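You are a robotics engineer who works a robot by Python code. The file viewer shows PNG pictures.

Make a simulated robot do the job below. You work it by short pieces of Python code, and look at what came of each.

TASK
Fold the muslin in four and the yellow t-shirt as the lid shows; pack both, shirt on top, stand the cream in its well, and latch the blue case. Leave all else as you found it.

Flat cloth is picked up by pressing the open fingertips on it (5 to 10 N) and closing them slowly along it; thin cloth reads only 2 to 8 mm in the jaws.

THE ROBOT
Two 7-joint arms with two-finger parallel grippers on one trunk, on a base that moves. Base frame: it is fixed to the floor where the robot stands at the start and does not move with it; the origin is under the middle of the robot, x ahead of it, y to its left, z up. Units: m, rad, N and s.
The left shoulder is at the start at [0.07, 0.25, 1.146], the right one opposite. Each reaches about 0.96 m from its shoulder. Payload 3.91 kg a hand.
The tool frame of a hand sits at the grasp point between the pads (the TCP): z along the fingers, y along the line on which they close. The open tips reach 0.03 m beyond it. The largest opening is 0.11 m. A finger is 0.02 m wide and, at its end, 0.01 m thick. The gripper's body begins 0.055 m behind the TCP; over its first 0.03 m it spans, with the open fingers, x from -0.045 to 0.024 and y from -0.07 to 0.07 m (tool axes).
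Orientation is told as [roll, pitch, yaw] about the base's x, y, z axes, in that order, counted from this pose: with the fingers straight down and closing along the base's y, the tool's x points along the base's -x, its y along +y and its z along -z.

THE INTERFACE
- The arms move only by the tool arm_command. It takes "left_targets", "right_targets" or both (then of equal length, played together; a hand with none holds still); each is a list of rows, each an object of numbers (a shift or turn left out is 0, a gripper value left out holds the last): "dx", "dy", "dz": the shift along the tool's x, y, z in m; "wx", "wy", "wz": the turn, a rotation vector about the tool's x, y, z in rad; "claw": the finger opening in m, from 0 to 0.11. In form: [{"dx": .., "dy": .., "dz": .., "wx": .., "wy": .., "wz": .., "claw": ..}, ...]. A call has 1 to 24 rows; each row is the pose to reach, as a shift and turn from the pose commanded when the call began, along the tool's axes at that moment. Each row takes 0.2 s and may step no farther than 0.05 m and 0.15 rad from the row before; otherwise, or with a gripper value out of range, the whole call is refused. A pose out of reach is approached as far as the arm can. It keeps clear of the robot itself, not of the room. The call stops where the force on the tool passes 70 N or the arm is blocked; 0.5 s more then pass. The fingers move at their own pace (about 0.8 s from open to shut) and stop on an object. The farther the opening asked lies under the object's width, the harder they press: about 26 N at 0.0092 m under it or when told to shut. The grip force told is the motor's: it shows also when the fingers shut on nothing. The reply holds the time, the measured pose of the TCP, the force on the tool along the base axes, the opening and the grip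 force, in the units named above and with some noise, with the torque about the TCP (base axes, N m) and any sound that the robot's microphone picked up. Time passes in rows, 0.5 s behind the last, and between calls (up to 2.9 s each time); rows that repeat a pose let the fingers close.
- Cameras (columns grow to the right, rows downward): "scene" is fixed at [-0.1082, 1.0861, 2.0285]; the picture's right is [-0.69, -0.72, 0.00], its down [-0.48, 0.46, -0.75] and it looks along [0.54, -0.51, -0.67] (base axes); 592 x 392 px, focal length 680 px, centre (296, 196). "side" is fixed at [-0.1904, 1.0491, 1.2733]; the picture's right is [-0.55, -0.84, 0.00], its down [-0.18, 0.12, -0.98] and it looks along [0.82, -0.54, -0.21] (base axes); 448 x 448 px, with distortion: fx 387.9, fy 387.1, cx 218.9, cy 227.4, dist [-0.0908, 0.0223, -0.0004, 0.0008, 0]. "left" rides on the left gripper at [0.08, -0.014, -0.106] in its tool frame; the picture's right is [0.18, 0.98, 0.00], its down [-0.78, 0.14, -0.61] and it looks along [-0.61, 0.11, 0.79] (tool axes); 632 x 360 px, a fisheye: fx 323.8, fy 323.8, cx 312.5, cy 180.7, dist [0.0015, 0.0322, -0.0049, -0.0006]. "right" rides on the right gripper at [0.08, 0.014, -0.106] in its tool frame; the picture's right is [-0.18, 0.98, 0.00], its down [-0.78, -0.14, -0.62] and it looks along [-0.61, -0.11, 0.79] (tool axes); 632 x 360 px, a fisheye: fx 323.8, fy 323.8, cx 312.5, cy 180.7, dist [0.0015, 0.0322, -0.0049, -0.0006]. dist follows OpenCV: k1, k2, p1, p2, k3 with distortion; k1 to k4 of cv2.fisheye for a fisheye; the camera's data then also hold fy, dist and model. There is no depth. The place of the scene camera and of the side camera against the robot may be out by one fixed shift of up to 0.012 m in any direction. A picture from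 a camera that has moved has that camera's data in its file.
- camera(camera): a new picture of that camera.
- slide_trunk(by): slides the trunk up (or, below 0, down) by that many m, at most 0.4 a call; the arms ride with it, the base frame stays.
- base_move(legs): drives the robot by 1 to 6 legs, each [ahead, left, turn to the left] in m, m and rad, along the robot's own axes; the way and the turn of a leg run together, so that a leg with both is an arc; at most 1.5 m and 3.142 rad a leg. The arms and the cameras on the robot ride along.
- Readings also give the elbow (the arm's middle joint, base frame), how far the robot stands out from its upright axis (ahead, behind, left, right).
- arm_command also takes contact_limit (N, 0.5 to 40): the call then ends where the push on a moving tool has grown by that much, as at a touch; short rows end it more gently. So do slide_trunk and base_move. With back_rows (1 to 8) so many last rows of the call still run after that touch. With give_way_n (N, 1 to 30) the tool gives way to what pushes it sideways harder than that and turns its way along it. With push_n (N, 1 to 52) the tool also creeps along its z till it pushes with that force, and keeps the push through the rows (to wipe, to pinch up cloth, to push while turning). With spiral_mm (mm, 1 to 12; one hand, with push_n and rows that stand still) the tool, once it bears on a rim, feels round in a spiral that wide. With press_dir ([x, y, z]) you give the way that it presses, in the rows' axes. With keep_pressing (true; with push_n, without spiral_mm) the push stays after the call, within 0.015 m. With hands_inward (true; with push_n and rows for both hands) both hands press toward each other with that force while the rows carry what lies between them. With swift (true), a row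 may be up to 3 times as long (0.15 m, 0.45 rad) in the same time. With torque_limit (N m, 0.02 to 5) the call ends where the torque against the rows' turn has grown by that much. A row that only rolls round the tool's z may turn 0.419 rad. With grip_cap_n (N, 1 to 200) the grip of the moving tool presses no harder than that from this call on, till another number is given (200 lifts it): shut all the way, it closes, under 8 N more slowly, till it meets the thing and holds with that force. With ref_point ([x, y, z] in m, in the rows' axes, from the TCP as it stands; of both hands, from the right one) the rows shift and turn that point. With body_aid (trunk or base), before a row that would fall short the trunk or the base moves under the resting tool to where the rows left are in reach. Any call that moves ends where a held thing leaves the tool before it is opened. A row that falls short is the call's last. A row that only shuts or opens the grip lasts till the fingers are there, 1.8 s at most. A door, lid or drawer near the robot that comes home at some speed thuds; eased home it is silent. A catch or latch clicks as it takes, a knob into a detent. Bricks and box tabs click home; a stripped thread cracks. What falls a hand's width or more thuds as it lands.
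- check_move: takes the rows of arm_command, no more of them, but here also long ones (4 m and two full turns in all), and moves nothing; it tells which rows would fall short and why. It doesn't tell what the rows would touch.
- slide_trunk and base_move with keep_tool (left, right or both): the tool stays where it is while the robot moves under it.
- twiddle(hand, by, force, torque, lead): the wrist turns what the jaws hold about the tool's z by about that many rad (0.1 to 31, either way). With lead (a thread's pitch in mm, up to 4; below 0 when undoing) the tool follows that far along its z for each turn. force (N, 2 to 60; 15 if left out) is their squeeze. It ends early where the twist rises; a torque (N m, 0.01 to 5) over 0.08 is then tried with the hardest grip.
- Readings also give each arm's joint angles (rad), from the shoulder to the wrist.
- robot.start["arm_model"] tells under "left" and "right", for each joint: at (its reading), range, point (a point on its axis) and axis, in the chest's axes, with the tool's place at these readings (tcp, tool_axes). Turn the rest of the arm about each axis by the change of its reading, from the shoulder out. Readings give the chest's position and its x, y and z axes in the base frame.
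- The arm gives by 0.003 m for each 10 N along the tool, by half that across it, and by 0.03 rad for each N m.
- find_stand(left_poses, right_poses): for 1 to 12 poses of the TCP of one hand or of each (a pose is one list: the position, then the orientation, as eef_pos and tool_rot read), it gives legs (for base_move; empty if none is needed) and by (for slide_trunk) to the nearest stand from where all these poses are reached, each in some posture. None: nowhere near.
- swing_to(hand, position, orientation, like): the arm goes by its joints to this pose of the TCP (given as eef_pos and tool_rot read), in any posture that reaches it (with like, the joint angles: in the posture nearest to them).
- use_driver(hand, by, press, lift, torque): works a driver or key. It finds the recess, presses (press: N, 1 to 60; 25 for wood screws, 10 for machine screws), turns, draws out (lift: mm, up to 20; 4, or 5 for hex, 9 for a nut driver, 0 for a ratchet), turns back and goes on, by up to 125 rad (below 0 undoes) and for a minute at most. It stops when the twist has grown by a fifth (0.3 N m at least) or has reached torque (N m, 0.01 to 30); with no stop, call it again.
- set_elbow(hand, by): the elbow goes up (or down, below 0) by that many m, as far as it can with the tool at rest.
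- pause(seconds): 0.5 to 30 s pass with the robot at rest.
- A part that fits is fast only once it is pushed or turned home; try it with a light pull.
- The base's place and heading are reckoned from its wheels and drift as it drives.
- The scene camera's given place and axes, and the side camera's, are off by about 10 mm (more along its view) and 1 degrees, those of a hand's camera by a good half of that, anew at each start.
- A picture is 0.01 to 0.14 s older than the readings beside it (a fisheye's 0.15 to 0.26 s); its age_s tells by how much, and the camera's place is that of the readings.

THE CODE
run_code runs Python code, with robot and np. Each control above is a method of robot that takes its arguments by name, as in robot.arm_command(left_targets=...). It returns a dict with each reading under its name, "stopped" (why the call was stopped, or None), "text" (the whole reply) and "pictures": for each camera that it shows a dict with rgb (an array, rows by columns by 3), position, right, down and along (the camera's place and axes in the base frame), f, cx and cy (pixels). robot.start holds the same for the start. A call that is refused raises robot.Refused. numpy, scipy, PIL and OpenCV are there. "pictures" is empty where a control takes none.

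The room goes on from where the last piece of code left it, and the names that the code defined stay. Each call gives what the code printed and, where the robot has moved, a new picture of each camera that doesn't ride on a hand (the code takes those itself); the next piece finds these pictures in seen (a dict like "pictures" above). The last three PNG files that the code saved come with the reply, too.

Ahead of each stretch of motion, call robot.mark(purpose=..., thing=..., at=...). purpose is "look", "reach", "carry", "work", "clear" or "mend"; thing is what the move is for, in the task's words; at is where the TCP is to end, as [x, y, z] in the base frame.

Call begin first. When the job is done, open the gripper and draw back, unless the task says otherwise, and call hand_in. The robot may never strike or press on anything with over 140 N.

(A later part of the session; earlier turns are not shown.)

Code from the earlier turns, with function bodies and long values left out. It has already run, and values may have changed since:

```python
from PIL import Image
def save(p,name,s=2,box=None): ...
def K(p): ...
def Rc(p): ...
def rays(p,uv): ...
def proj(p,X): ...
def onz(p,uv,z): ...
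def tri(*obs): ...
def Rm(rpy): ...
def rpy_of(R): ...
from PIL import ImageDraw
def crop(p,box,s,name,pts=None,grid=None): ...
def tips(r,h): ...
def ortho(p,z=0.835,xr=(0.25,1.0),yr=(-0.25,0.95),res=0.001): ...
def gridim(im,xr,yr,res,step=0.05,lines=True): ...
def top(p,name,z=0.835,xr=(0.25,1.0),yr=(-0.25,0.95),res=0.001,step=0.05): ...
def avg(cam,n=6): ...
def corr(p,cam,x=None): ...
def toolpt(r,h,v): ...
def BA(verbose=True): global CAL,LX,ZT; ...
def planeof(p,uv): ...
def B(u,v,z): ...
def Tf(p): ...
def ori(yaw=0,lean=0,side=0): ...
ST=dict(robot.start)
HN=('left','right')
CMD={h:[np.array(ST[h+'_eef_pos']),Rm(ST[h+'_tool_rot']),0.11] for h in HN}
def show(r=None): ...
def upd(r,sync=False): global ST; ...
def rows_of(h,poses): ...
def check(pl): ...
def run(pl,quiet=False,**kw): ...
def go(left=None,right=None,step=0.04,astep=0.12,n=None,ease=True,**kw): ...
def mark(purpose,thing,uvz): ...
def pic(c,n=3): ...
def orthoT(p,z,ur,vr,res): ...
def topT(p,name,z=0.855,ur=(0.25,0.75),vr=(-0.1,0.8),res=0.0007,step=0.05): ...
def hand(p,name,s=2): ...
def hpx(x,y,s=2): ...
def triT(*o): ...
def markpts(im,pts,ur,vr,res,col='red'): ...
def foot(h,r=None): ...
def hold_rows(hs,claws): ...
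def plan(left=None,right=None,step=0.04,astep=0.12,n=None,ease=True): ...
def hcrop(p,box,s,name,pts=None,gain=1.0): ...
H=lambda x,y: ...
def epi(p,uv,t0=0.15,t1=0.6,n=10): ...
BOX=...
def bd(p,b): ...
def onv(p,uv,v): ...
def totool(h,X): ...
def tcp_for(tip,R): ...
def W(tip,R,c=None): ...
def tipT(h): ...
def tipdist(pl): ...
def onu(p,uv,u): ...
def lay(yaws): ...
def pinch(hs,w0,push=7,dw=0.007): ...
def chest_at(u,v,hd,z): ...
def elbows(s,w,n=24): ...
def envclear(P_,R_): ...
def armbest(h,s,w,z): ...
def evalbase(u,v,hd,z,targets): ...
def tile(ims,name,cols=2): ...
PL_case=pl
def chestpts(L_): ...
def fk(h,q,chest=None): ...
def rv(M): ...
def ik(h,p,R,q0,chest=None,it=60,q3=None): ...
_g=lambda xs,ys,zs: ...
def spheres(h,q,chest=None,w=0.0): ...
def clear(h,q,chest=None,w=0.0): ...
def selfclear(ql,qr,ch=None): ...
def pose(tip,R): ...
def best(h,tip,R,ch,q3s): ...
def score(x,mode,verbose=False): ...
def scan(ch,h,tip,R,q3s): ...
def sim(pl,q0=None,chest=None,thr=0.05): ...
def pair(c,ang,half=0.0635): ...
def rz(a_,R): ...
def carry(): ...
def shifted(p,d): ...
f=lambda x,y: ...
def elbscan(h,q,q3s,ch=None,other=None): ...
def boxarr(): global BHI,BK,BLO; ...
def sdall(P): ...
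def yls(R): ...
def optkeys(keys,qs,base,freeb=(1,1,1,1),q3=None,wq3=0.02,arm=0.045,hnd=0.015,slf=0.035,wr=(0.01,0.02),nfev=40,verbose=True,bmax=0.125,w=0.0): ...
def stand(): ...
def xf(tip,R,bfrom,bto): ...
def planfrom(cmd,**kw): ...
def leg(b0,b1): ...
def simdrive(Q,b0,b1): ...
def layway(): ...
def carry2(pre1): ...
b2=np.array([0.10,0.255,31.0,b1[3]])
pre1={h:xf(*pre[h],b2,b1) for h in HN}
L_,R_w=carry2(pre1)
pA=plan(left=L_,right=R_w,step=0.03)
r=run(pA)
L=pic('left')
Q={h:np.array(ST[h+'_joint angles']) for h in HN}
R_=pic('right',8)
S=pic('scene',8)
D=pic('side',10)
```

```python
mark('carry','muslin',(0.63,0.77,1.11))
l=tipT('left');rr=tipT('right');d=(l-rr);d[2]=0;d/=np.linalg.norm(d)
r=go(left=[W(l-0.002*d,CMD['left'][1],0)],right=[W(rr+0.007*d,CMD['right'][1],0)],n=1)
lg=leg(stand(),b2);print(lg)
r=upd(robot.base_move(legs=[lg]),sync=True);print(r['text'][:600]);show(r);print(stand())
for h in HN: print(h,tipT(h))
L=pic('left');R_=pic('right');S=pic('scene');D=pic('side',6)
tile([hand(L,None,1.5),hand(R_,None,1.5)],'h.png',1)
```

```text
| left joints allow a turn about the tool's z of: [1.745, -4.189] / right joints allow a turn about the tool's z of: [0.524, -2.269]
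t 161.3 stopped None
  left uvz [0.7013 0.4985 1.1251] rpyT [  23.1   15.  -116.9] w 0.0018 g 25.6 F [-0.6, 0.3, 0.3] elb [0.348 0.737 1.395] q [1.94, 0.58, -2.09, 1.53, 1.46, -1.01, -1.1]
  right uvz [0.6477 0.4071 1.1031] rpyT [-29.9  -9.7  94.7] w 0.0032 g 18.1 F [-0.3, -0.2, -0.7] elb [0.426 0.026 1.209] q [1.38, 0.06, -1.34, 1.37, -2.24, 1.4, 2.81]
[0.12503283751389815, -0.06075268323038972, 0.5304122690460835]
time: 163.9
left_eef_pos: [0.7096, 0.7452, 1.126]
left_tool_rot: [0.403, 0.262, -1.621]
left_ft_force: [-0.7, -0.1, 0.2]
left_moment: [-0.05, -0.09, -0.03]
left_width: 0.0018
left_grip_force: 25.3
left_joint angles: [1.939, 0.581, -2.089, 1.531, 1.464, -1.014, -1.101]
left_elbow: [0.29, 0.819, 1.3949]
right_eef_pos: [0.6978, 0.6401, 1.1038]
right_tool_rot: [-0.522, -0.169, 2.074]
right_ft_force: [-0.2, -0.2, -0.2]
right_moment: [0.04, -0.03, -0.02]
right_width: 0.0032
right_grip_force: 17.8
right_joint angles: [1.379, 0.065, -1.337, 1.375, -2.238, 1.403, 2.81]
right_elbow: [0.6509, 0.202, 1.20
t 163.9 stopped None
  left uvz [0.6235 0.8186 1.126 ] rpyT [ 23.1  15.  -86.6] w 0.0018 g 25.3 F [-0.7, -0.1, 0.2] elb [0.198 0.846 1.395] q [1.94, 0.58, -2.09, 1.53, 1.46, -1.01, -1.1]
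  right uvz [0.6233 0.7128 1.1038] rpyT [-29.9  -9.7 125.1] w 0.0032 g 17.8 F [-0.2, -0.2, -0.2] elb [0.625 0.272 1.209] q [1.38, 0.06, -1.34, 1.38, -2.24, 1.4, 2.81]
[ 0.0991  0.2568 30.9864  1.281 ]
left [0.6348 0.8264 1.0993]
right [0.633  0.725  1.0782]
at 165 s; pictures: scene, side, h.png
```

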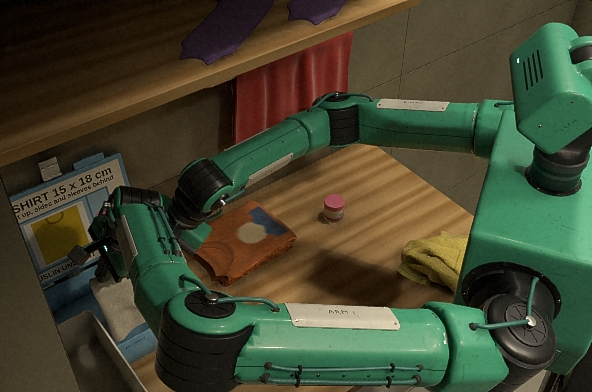

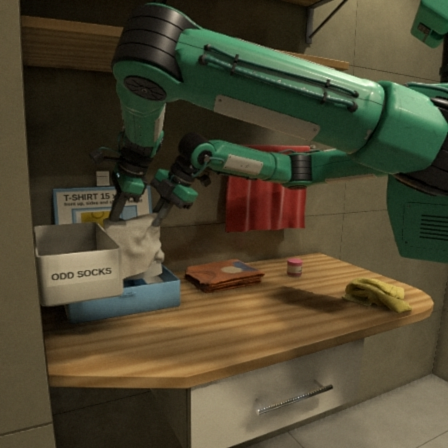

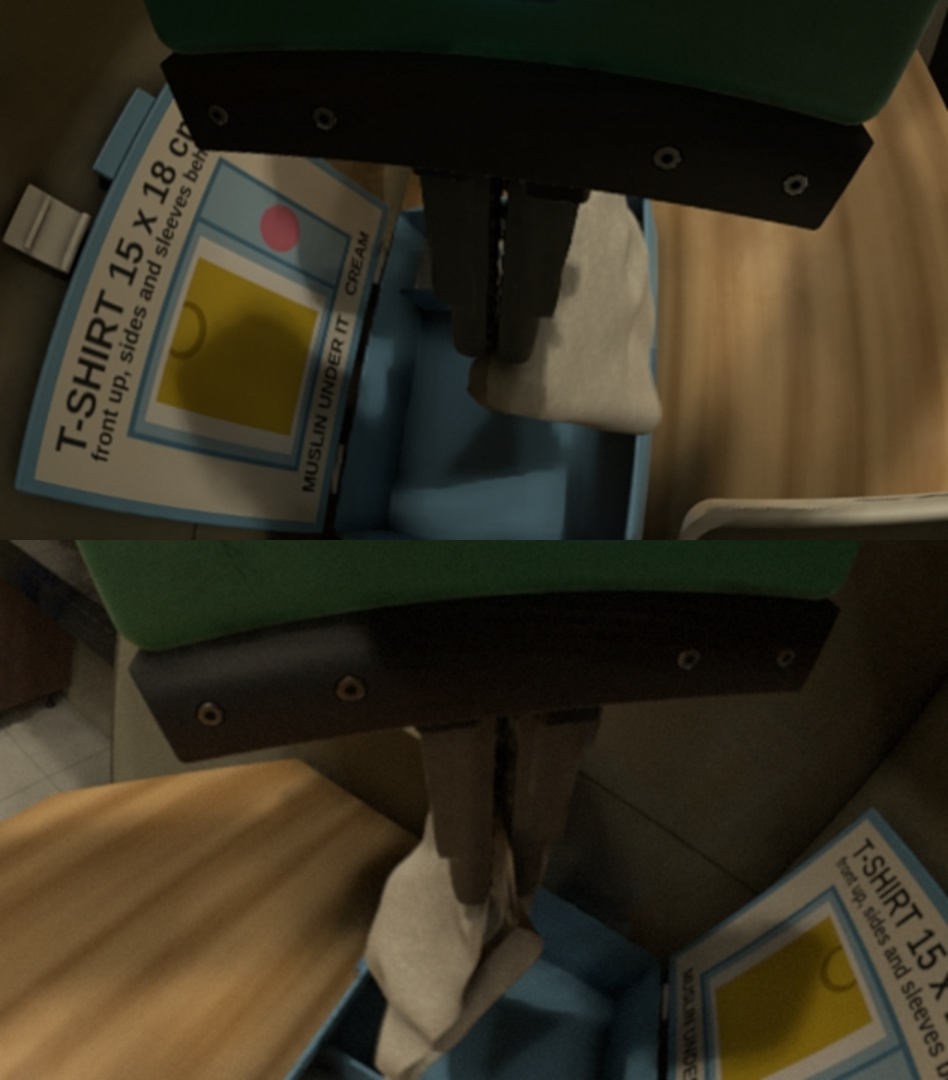

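```python
def seg(a,b,n=12): return [B(*(np.array(a)*(1-f)+np.array(b)*f)) for f in np.linspace(0,1,n)]
def loop(*P): return [seg(P[i],P[(i+1)%len(P)]) for i in range(len(P))]
WIRE=loop((0.612,0.656,0.925),(0.835,0.656,0.925),(0.835,0.944,0.925),(0.612,0.944,0.925))+loop((0.616,0.728,0.855),(0.831,0.728,0.855),(0.831,0.94,0.855),(0.616,0.94,0.855))+[seg((0.616,0.725,0.9),(0.831,0.725,0.9))]+loop((0.838,0.655,0.93),(0.876,0.653,1.151),(0.876,0.94,1.151),(0.838,0.942,0.93))+loop((0.333,0.877,1.106),(0.578,0.877,1.106),(0.578,1.0,1.106),(0.333,1.0,1.106))
def wire(p,name,s=2,gain=1.5,W_=None,box=None):
    turn=p.get('model')=='fisheye'
    arr=np.clip(p['rgb'].astype(float)*gain,0,255).astype(np.uint8)
    if turn: arr=arr[::-1,::-1]
    im=Image.fromarray(arr);w,h=im.size;box=box or (0,0,w,h);im=im.crop(box);im=im.resize((int(im.width*s),int(im.height*s)),Image.BICUBIC);d=ImageDraw.Draw(im)
    for sg in (WIRE if W_ is None else W_):
        uv=proj(p,sg)
        if turn: uv=np.array([w-1,h-1])-uv
        for a,b in zip(uv[:-1],uv[1:]):
            if np.abs(a).max()<1500 and np.abs(b).max()<1500: d.line([*((a+.5-box[:2])*s),*((b+.5-box[:2])*s)],fill=(255,60,60))
    if name: im.save(name)
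    return im
L=pic('left',6);R_=pic('right',6)
wire(L,'l.png');wire(R_,'r.png');wire(PL_case,'c.png',gain=1.0)
```

```text
at 165 s; pictures: l.png, r.png, c.png
```

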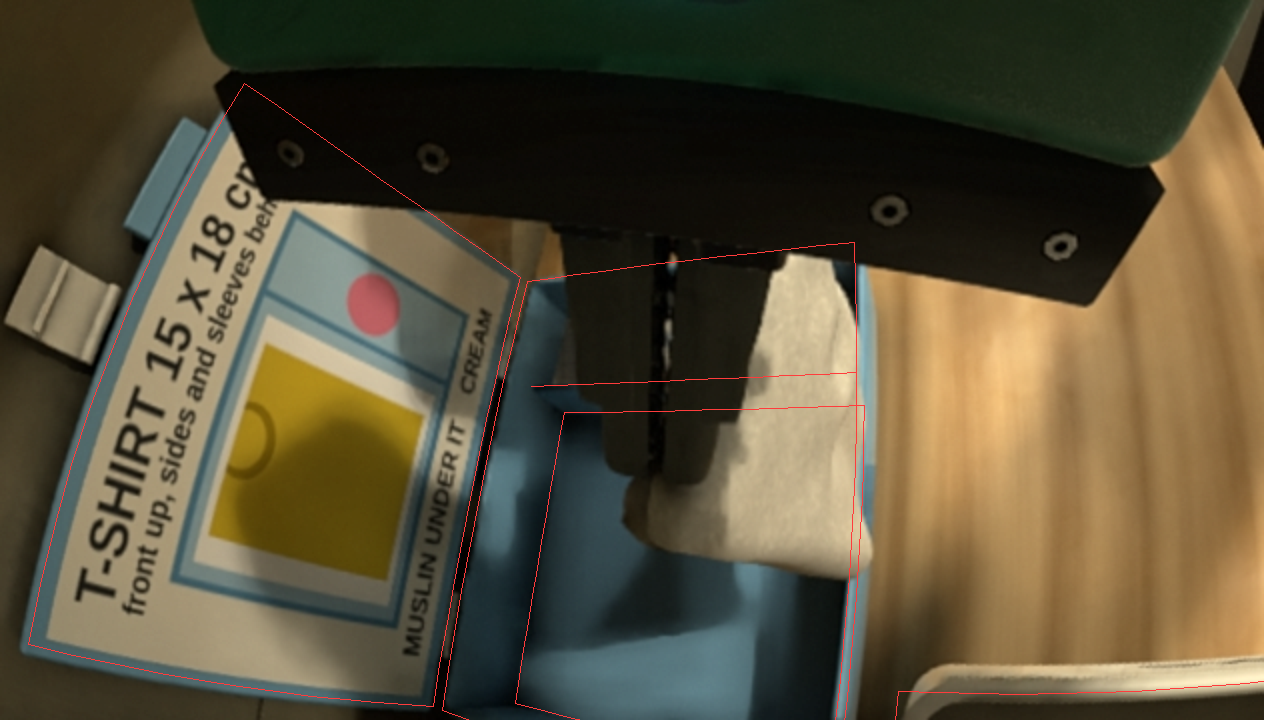

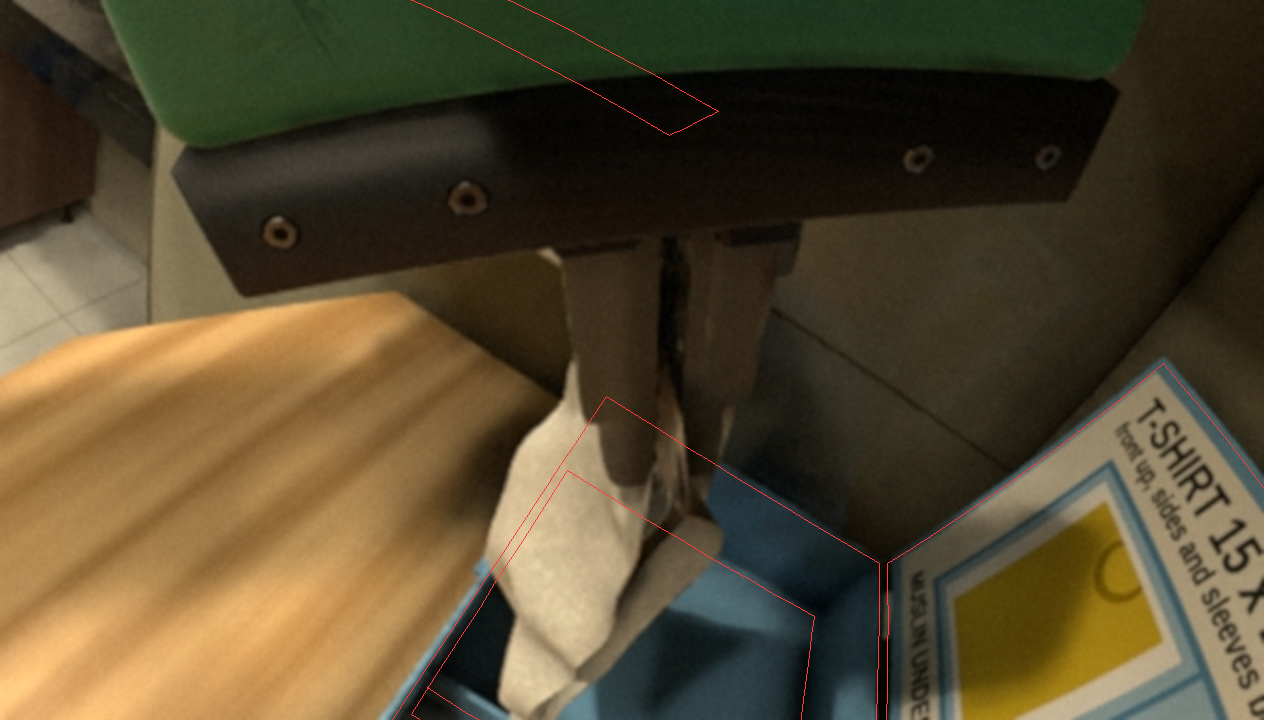

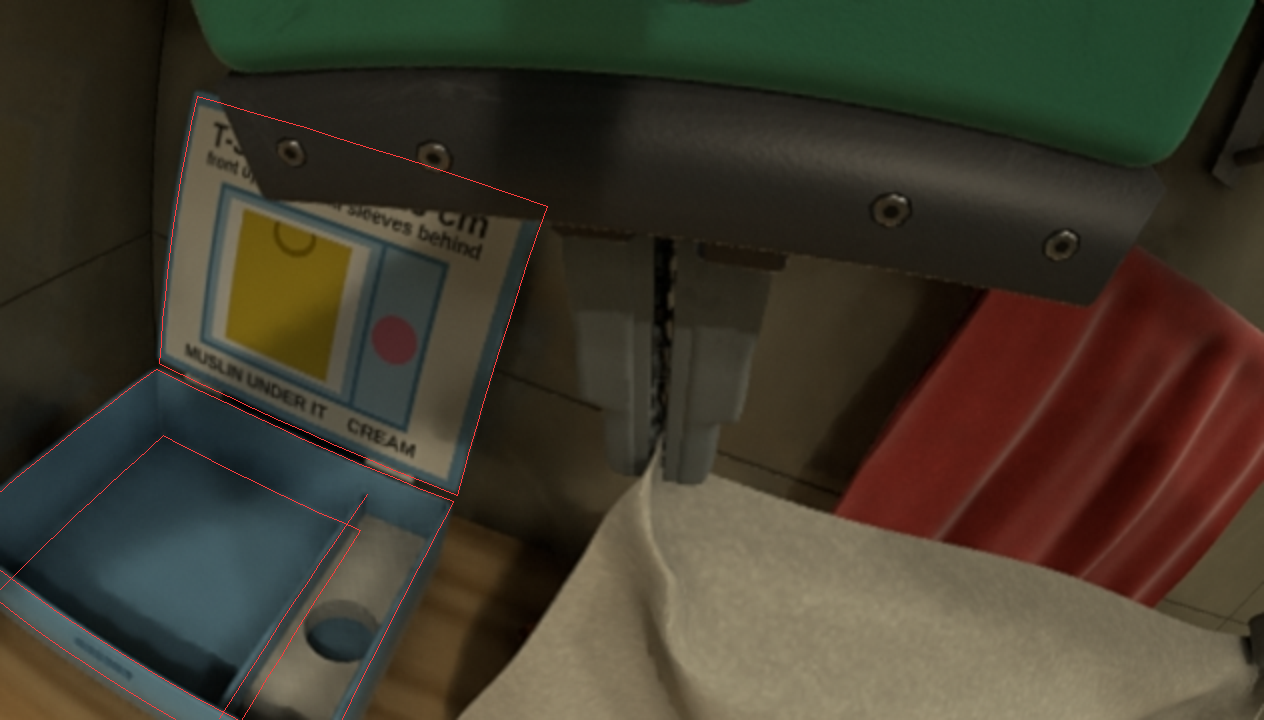

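```python
BOX['bin']=([0.333,0.871,1.015],[0.578,1.02,1.106]);boxarr()
VL,VR=0.889,0.7875
L_=[W((0.72,0.872,1.095),ori(-90,22,15),0),W((0.765,VL,1.06),ori(-90,25,15),0),W((0.785,VL,1.015),ori(-90,28,16),0)]
R_w=[W((0.72,0.7705,1.075),ori(-243,20,24),0),W((0.765,VR,1.04),ori(-246,23,25),0),W((0.785,VR,0.995),ori(-247,26,26),0)]
pB=plan(left=L_,right=R_w,step=0.022);print(len(pB['left']),tipdist(pB))
QB=sim(pB);check(pB)
mark('carry','muslin',(0.77,0.83,1.03))
r=run(pB)
for h in HN: print(h,tipT(h))
L=pic('left',6);R_=pic('right',6);S=pic('scene',6);D=pic('side',6)
tile([wire(L,None,1.5,1.8),wire(R_,None,1.5,1.8)],'h.png',1)
wire(S,'s.png',5,1.6,box=(20,190,220,380))
wire(D,'d.png',6,1.6,box=(40,170,210,330))
```

```text
11 [0.104 0.104 0.103 0.103 0.103 0.103 0.103 0.103 0.103 0.103 0.103]
left elbow [0.33 0.77 1.28] q [ 1.6   0.23 -1.99  0.7   1.62 -0.82 -1.55] err 0.0 lim {} {'wall': (0.045, 'cam'), 'lid2': (0.049, 'body')}
right elbow [0.57 0.35 1.19] q [ 1.34 -0.17 -1.33  0.58 -2.27  0.97  2.56] err 0.0 lim {} {'lid2': (0.038, 'body'), 'lid3': (0.048, 'body')}
  self (0.025, 'wrist', 'wrist')
check: every row is in reach
  | left joints allow a turn about the tool's z of: [1.396, -4.538] / right joints allow a turn about the tool's z of: [0.524, -2.443]
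t 167.5 stopped None
  left uvz [0.7723 0.8813 1.04  ] rpyT [ 28.6  15.3 -85.9] w 0.0018 g 25.3 F [-0.8, -0.1, 0.5] elb [0.322 0.773 1.285] q [1.6, 0.25, -1.96, 0.73, 1.58, -0.84, -1.52]
  right uvz [0.7732 0.7749 1.0179] rpyT [-34.7 -13.1 117. ] w 0.0032 g 17.7 F [-0.1, -0.3, -0.5] elb [0.571 0.34  1.194] q [1.33, -0.15, -1.34, 0.63, -2.29, 0.99, 2.59]
left [0.7861 0.8893 1.0146]
right [0.7859 0.7876 0.9939]
at 168 s; pictures: scene, side, h.png, s.png, d.png
```

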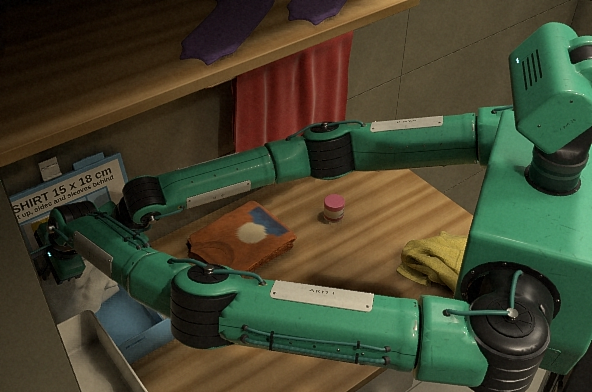

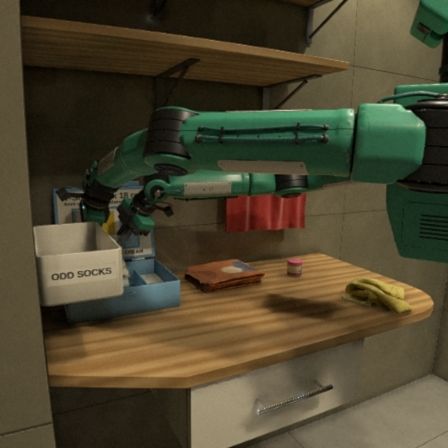

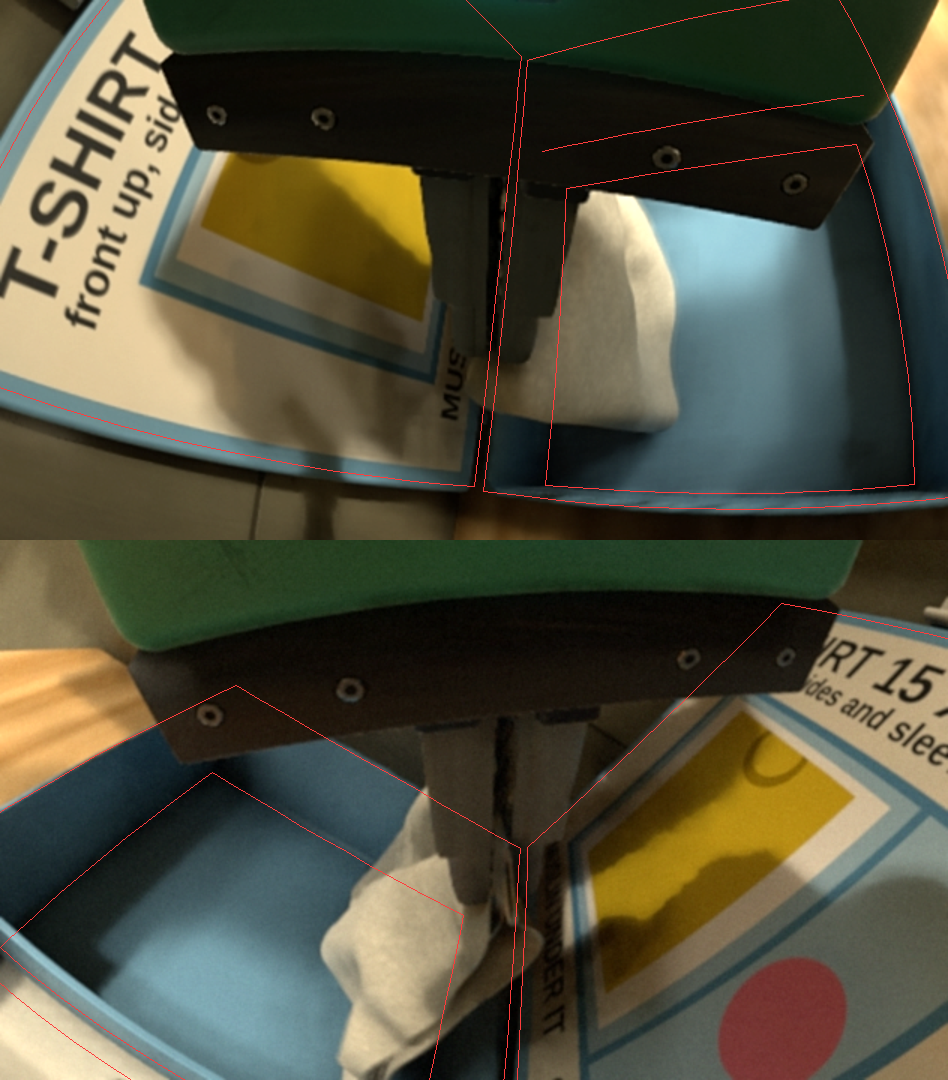

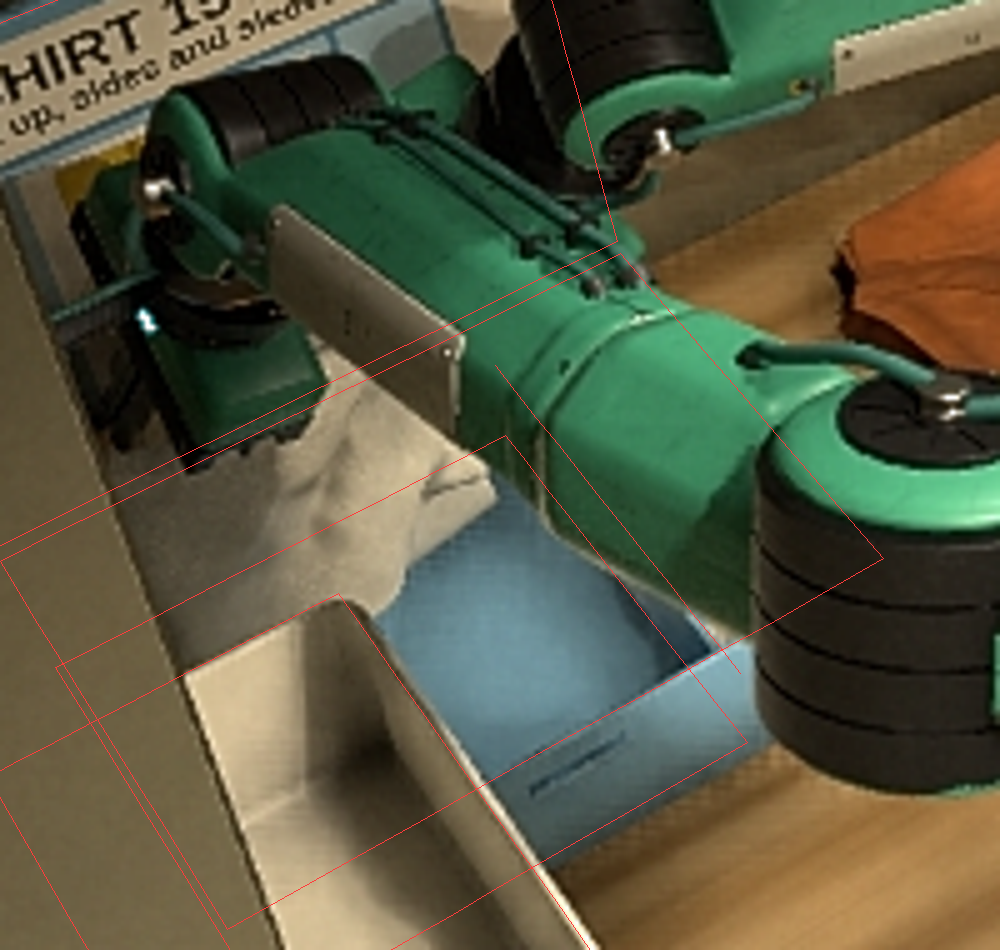

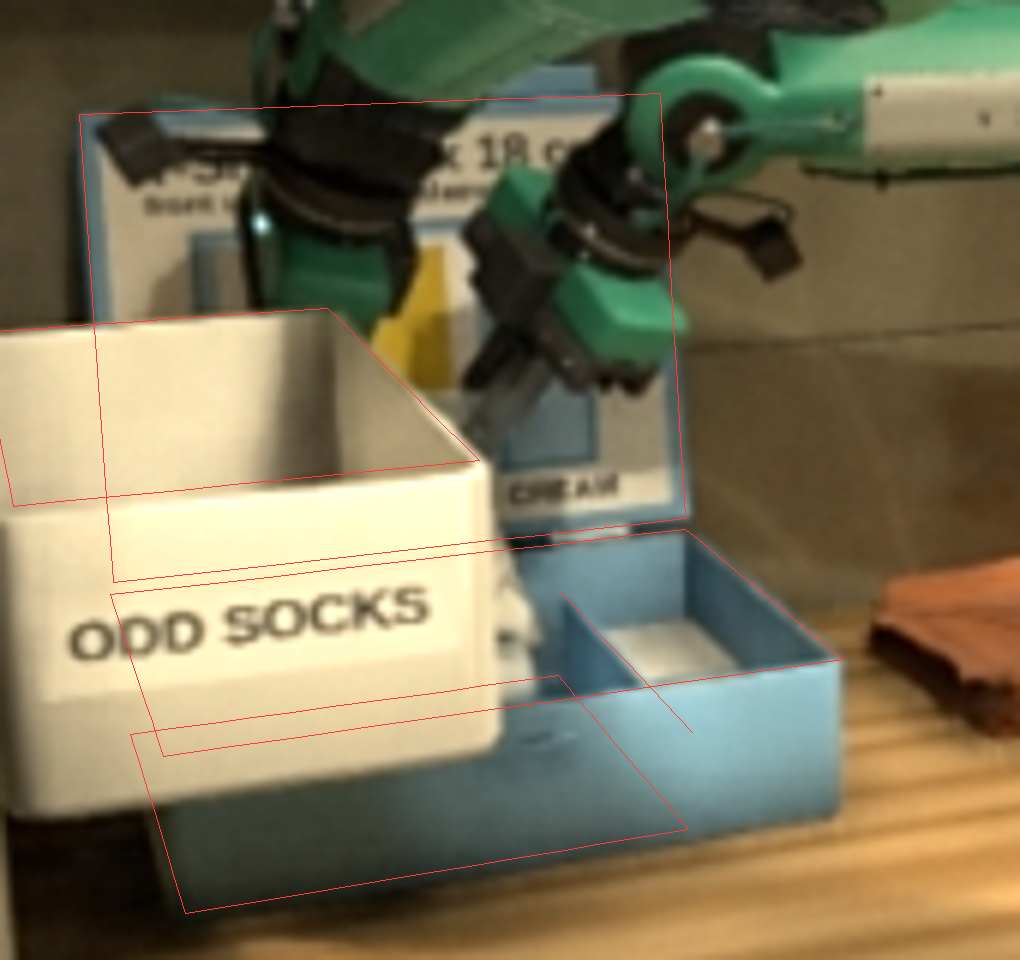

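```python
for z in (0.865,0.872,0.88): print(z,Tf(onz(L,[H(678/1.5,415/1.5)],z)),Tf(onz(S,[(20+495/5,190+495/5)],z)))
def layB():
    L_=[W((0.828,VL,1.008),ori(-90,36,16),0),W((0.826,VL,0.997),ori(-90,36,16),0),W((0.782,VL,0.994),ori(-90,28,16),0),W((0.736,VL,0.978),ori(-90,20,17),0),W((0.697,VL,0.946),ori(-89,11,19),0),W((0.673,VL,0.91),ori(-88,7,20),0),W((0.662,VL,0.876),ori(-87,6,21),0)]
    R_w=[W((0.828,VR,0.99),ori(-247,36,27),0),W((0.826,VR,0.982),ori(-247,36,27),0),W((0.784,VR,0.979),ori(-247,29,27),0),W((0.741,VR,0.964),ori(-247,23,27),0),W((0.705,0.789,0.936),ori(-248,19,28),0),W((0.683,0.790,0.908),ori(-249,17,29),0),W((0.674,0.790,0.886),ori(-250,16,29),0)]
    return L_,R_w
L_,R_w=layB()
pB=plan(left=L_,right=R_w,step=0.018);print(len(pB['left']),tipdist(pB))
apex=lambda pl:np.array([np.linalg.norm(a[0]+a[1]@[0,0,.015]-b[0]-b[1]@[0,0,-.01]) for a,b in zip(pl['left'],pl['right'])]).round(3)
print(apex(pB))
QB=sim(pB);check(pB)
```

```text
0.865 [[0.7498 0.8965 0.865 ]] [[0.7918 0.7506 0.865 ]]
0.872 [[0.7489 0.8973 0.872 ]] [[0.7858 0.7524 0.872 ]]
0.88 [[0.7478 0.8982 0.88  ]] [[0.7788 0.7545 0.88  ]]
16 [0.103 0.103 0.103 0.103 0.103 0.103 0.103 0.103 0.102 0.101 0.1   0.1
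 0.1   0.1   0.1   0.1  ]
[0.115 0.115 0.115 0.115 0.115 0.115 0.115 0.115 0.115 0.114 0.114 0.114
 0.114 0.115 0.116 0.117]
left elbow [0.31 0.79 1.25] q [ 1.51  0.29 -2.15  0.89  1.49 -1.01 -1.31] err 0.0002 lim {} {'bin': (0.011, 'body'), 'wall': (0.047, 'cam'), 'back': (0.047, 'body'), 'cfront': (0.018, 'body'), 'lid0': (0.044, 'finger'), 'lid1': (0.019, 'finger'), 'lid2': (0.019, 'body'), 'lid3': (0.025, 'body'), 'lid4': (0.045, 'body')}
right elbow [0.56 0.32 1.12] q [ 1.14 -0.13 -1.36  0.81 -2.32  0.93  2.78] err 0.0002 lim {} {'back': (0.045, 'body'), 'cfront': (0.006, 'body'), 'cright': (0.023, 'cam'), 'div': (0.022, 'body'), 'lid0': (0.03, 'finger'), 'lid1': (0.017, 'finger'), 'lid2': (0.013, 'body'), 'lid3': (0.022, 'body')}
  self (0.008, 'wrist', 'body')
check: every row is in reach
at 168 s; pictures: scene, side
```

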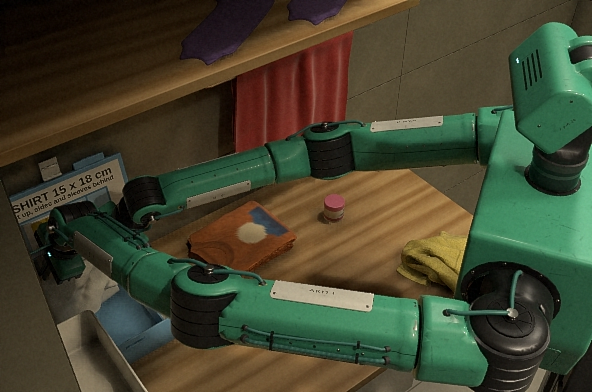

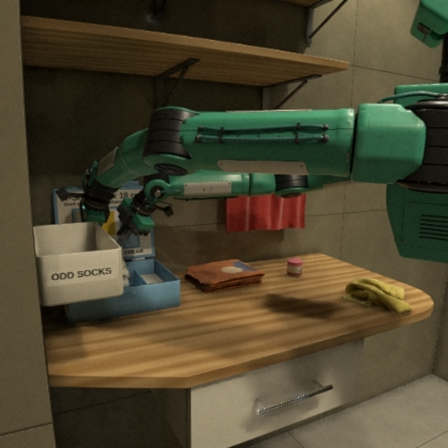

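```python
def layB():
    L_=[W((0.826,VL,1.008),ori(-90,36,15),0),W((0.824,VL,0.997),ori(-90,36,15),0),W((0.78,VL,0.994),ori(-90,27,16),0),W((0.735,0.888,0.978),ori(-90,16,18),0),W((0.697,0.887,0.946),ori(-89,6,20),0),W((0.674,0.886,0.91),ori(-88,3,20),0),W((0.663,0.886,0.876),ori(-87,3,20),0)]
    R_w=[W((0.826,VR,0.99),ori(-248,37,28),0),W((0.824,VR,0.982),ori(-248,37,28),0),W((0.782,VR,0.979),ori(-249,29,29),0),W((0.74,0.787,0.964),ori(-251,21,31),0),W((0.705,0.787,0.936),ori(-253,15,33),0),W((0.684,0.788,0.909),ori(-255,13,34),0),W((0.676,0.789,0.888),ori(-256,12,34),0)]
    return L_,R_w
L_,R_w=layB()
pB=plan(left=L_,right=R_w,step=0.018);print(len(pB['left']));print(apex(pB))
QB=sim(pB,thr=0.03);check(pB)
```

```text
16
[0.115 0.116 0.116 0.116 0.116 0.117 0.117 0.117 0.117 0.117 0.117 0.116
 0.116 0.117 0.117 0.118]
left elbow [0.32 0.78 1.24] q [ 1.5   0.25 -2.13  0.82  1.54 -1.07 -1.38] err 0.0002 lim {} {'bin': (0.016, 'body'), 'cfront': (0.023, 'body'), 'lid1': (0.021, 'finger'), 'lid2': (0.021, 'body'), 'lid3': (0.027, 'body')}
right elbow [0.56 0.31 1.11] q [ 1.11 -0.08 -1.3   0.85 -2.27  0.87  2.82] err 0.0002 lim {} {'cfront': (0.005, 'body'), 'cright': (0.015, 'cam'), 'div': (0.023, 'body'), 'lid1': (0.019, 'finger'), 'lid2': (0.017, 'body'), 'lid3': (0.026, 'body')}
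  self (0.021, 'body', 'body')
check: every row is in reach
at 168 s; pictures: scene, side
```

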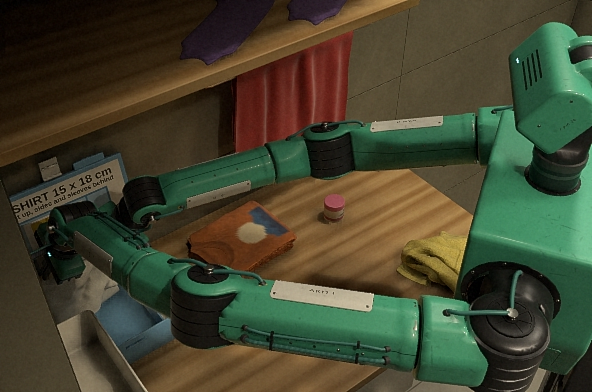

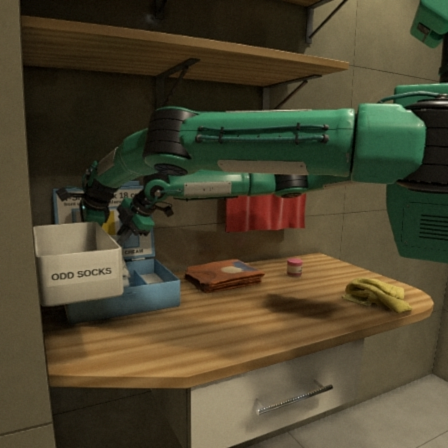

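```python
L_,R_w=layB()
pB=plan(left=L_[:5],right=R_w[:5],step=0.018)
mark('carry','muslin',(0.665,0.825,0.91))
r=run(pB)
for h in HN: print(h,tipT(h))
L=pic('left',6);R_=pic('right',6);S=pic('scene',6);D=pic('side',6)
tile([wire(L,None,1.5,1.8),wire(R_,None,1.5,1.8)],'h.png',1)
wire(S,'s.png',5,1.6,box=(20,190,220,380))
wire(D,'d.png',6,1.6,box=(40,170,210,330))
```

```text
| left joints allow a turn about the tool's z of: [1.396, -4.363] / right joints allow a turn about the tool's z of: [0.524, -2.443]
t 170.8 stopped None
  left uvz [0.6945 0.8765 0.9745] rpyT [  6.9  19.8 -87.8] w 0.0018 g 25.8 F [-0.6, -0.2, 0.5] elb [0.322 0.772 1.281] q [1.59, 0.24, -2.11, 0.81, 1.58, -1.1, -1.44]
  right uvz [0.6981 0.7708 0.9592] rpyT [-25.8 -26.4 113.1] w 0.0032 g 17.9 F [0.2, 0.4, -0.4] elb [0.58  0.3   1.137] q [1.18, -0.06, -1.29, 0.88, -2.27, 0.94, 2.78]
left [0.6977 0.8868 0.9465]
right [0.7054 0.787  0.935 ]
at 171 s; pictures: scene, side, h.png, s.png, d.png
```

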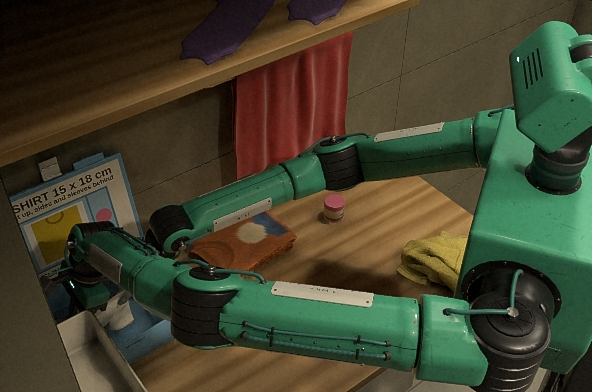

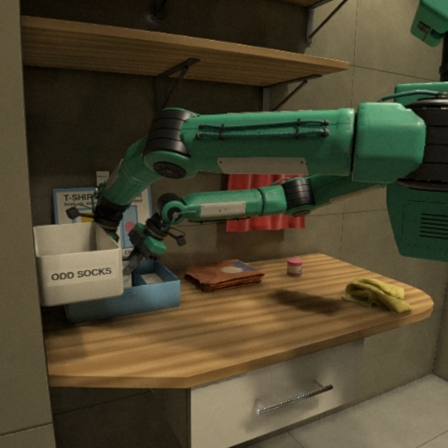

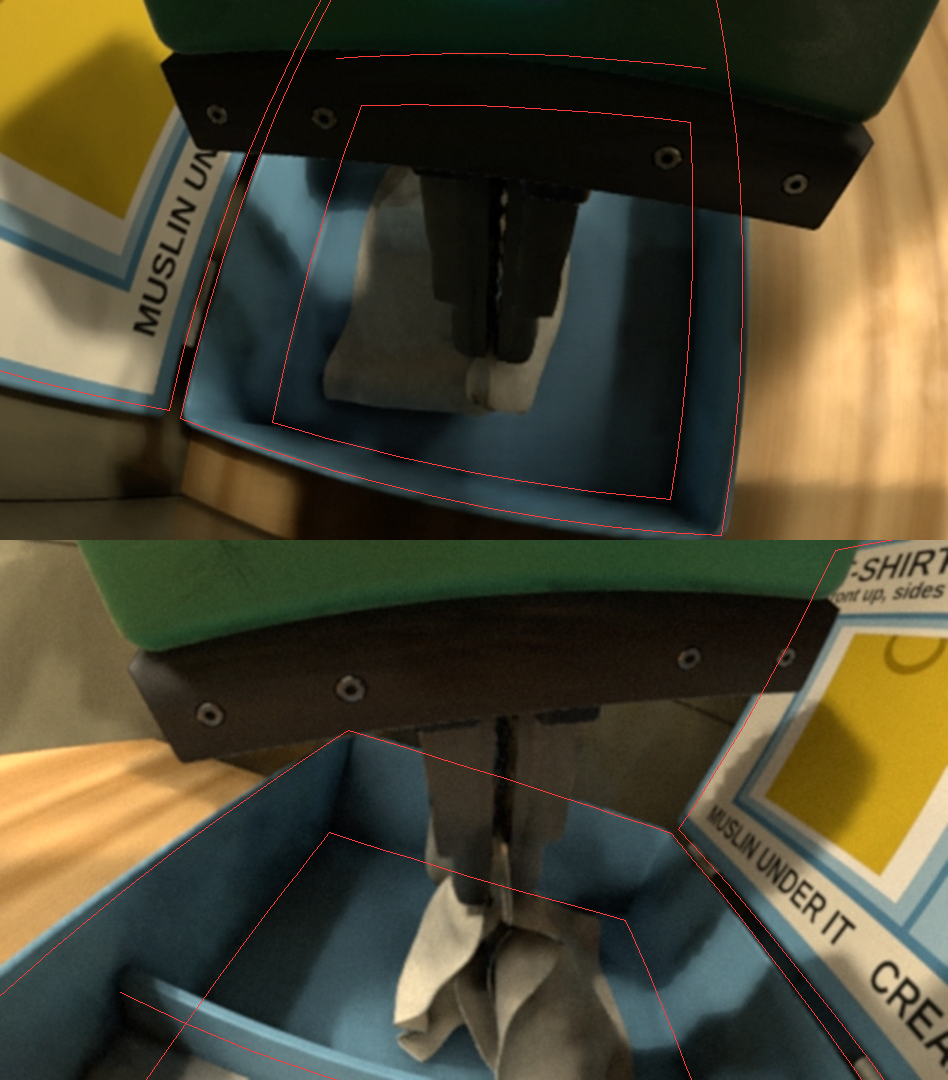

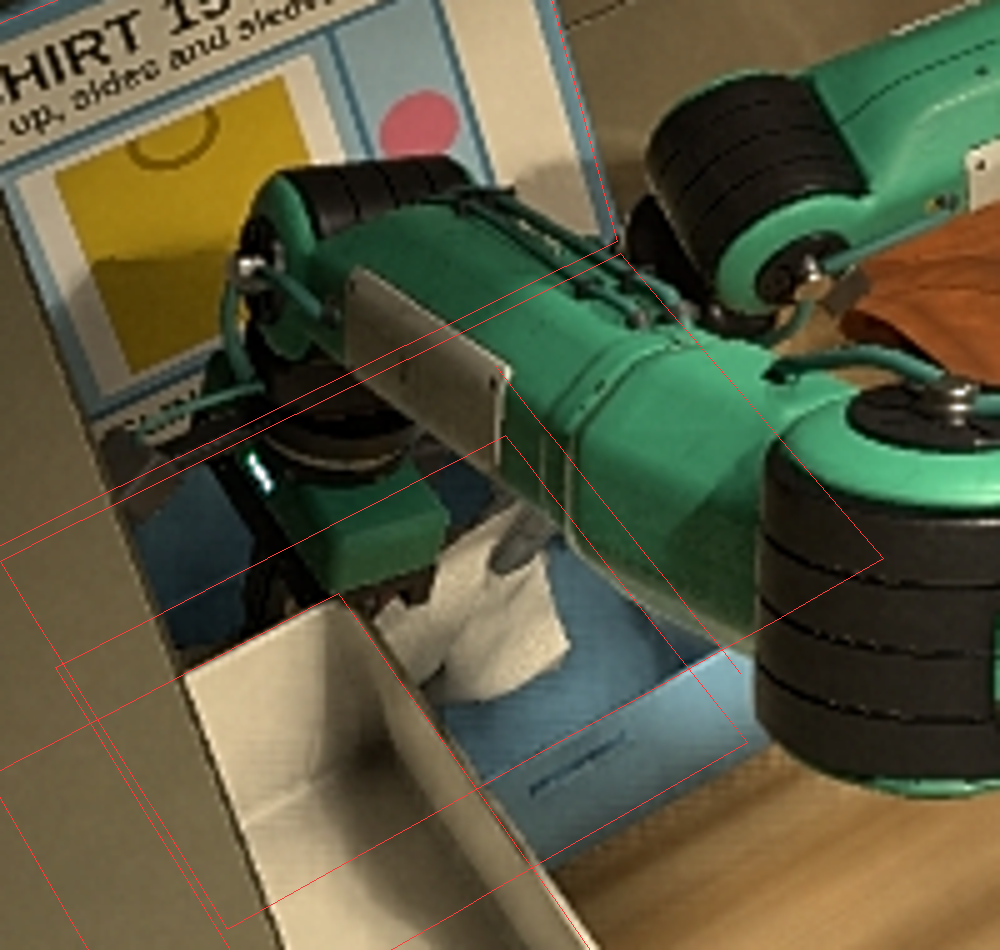

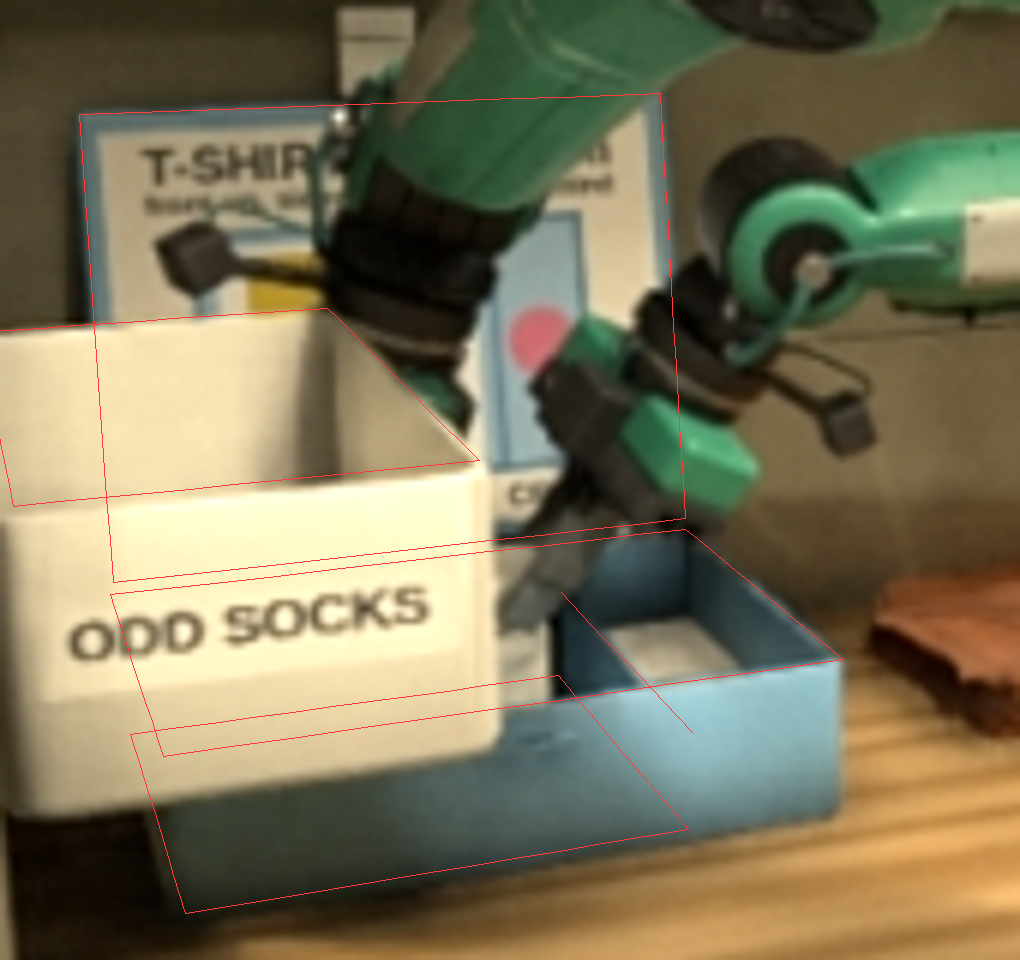

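```python
L=pic('left',10);R_=pic('right',10);S=pic('scene',10)
hcrop(L,(190,90,420,300),5,'l.png',gain=3)
hcrop(R_,(240,180,440,360),6,'r.png',gain=2.2)
crop(S,(80,270,160,350),12,'s.png',grid=10)
for z in (0.857,0.875,0.895): print(z,Tf(onz(L,[H(530/1.5,410/1.5),H(325/1.5,395/1.5)],z)).round(3).tolist(),Tf(onz(S,[(20+570/5,190+648/5),(20+470/5,190+700/5)],z)).round(3).tolist(),Tf(onz(R_,[H(398/1.5,(1020-540)/1.5),H(420/1.5,(1060-540)/1.5)],z)).round(3).tolist())
print(triT((S,(20+570/5,190+648/5)),(R_,H(398/1.5,(1020-540)/1.5))))
```

```text
0.857 [[0.69, 0.905, 0.857], [0.799, 0.918, 0.857]] [[0.702, 0.763, 0.857], [0.704, 0.809, 0.857]] [[0.691, 0.793, 0.857], [0.702, 0.776, 0.857]]
0.875 [[0.689, 0.906, 0.875], [0.79, 0.917, 0.875]] [[0.688, 0.767, 0.875], [0.69, 0.813, 0.875]] [[0.69, 0.776, 0.875], [0.7, 0.76, 0.875]]
0.895 [[0.688, 0.907, 0.895], [0.779, 0.917, 0.895]] [[0.673, 0.772, 0.895], [0.674, 0.817, 0.895]] [[0.688, 0.756, 0.895], [0.697, 0.743, 0.895]]
(array([0.6875, 0.7693, 0.8794]), [0.0024, 0.0024])
at 171 s; pictures: l.png, r.png, s.png
```

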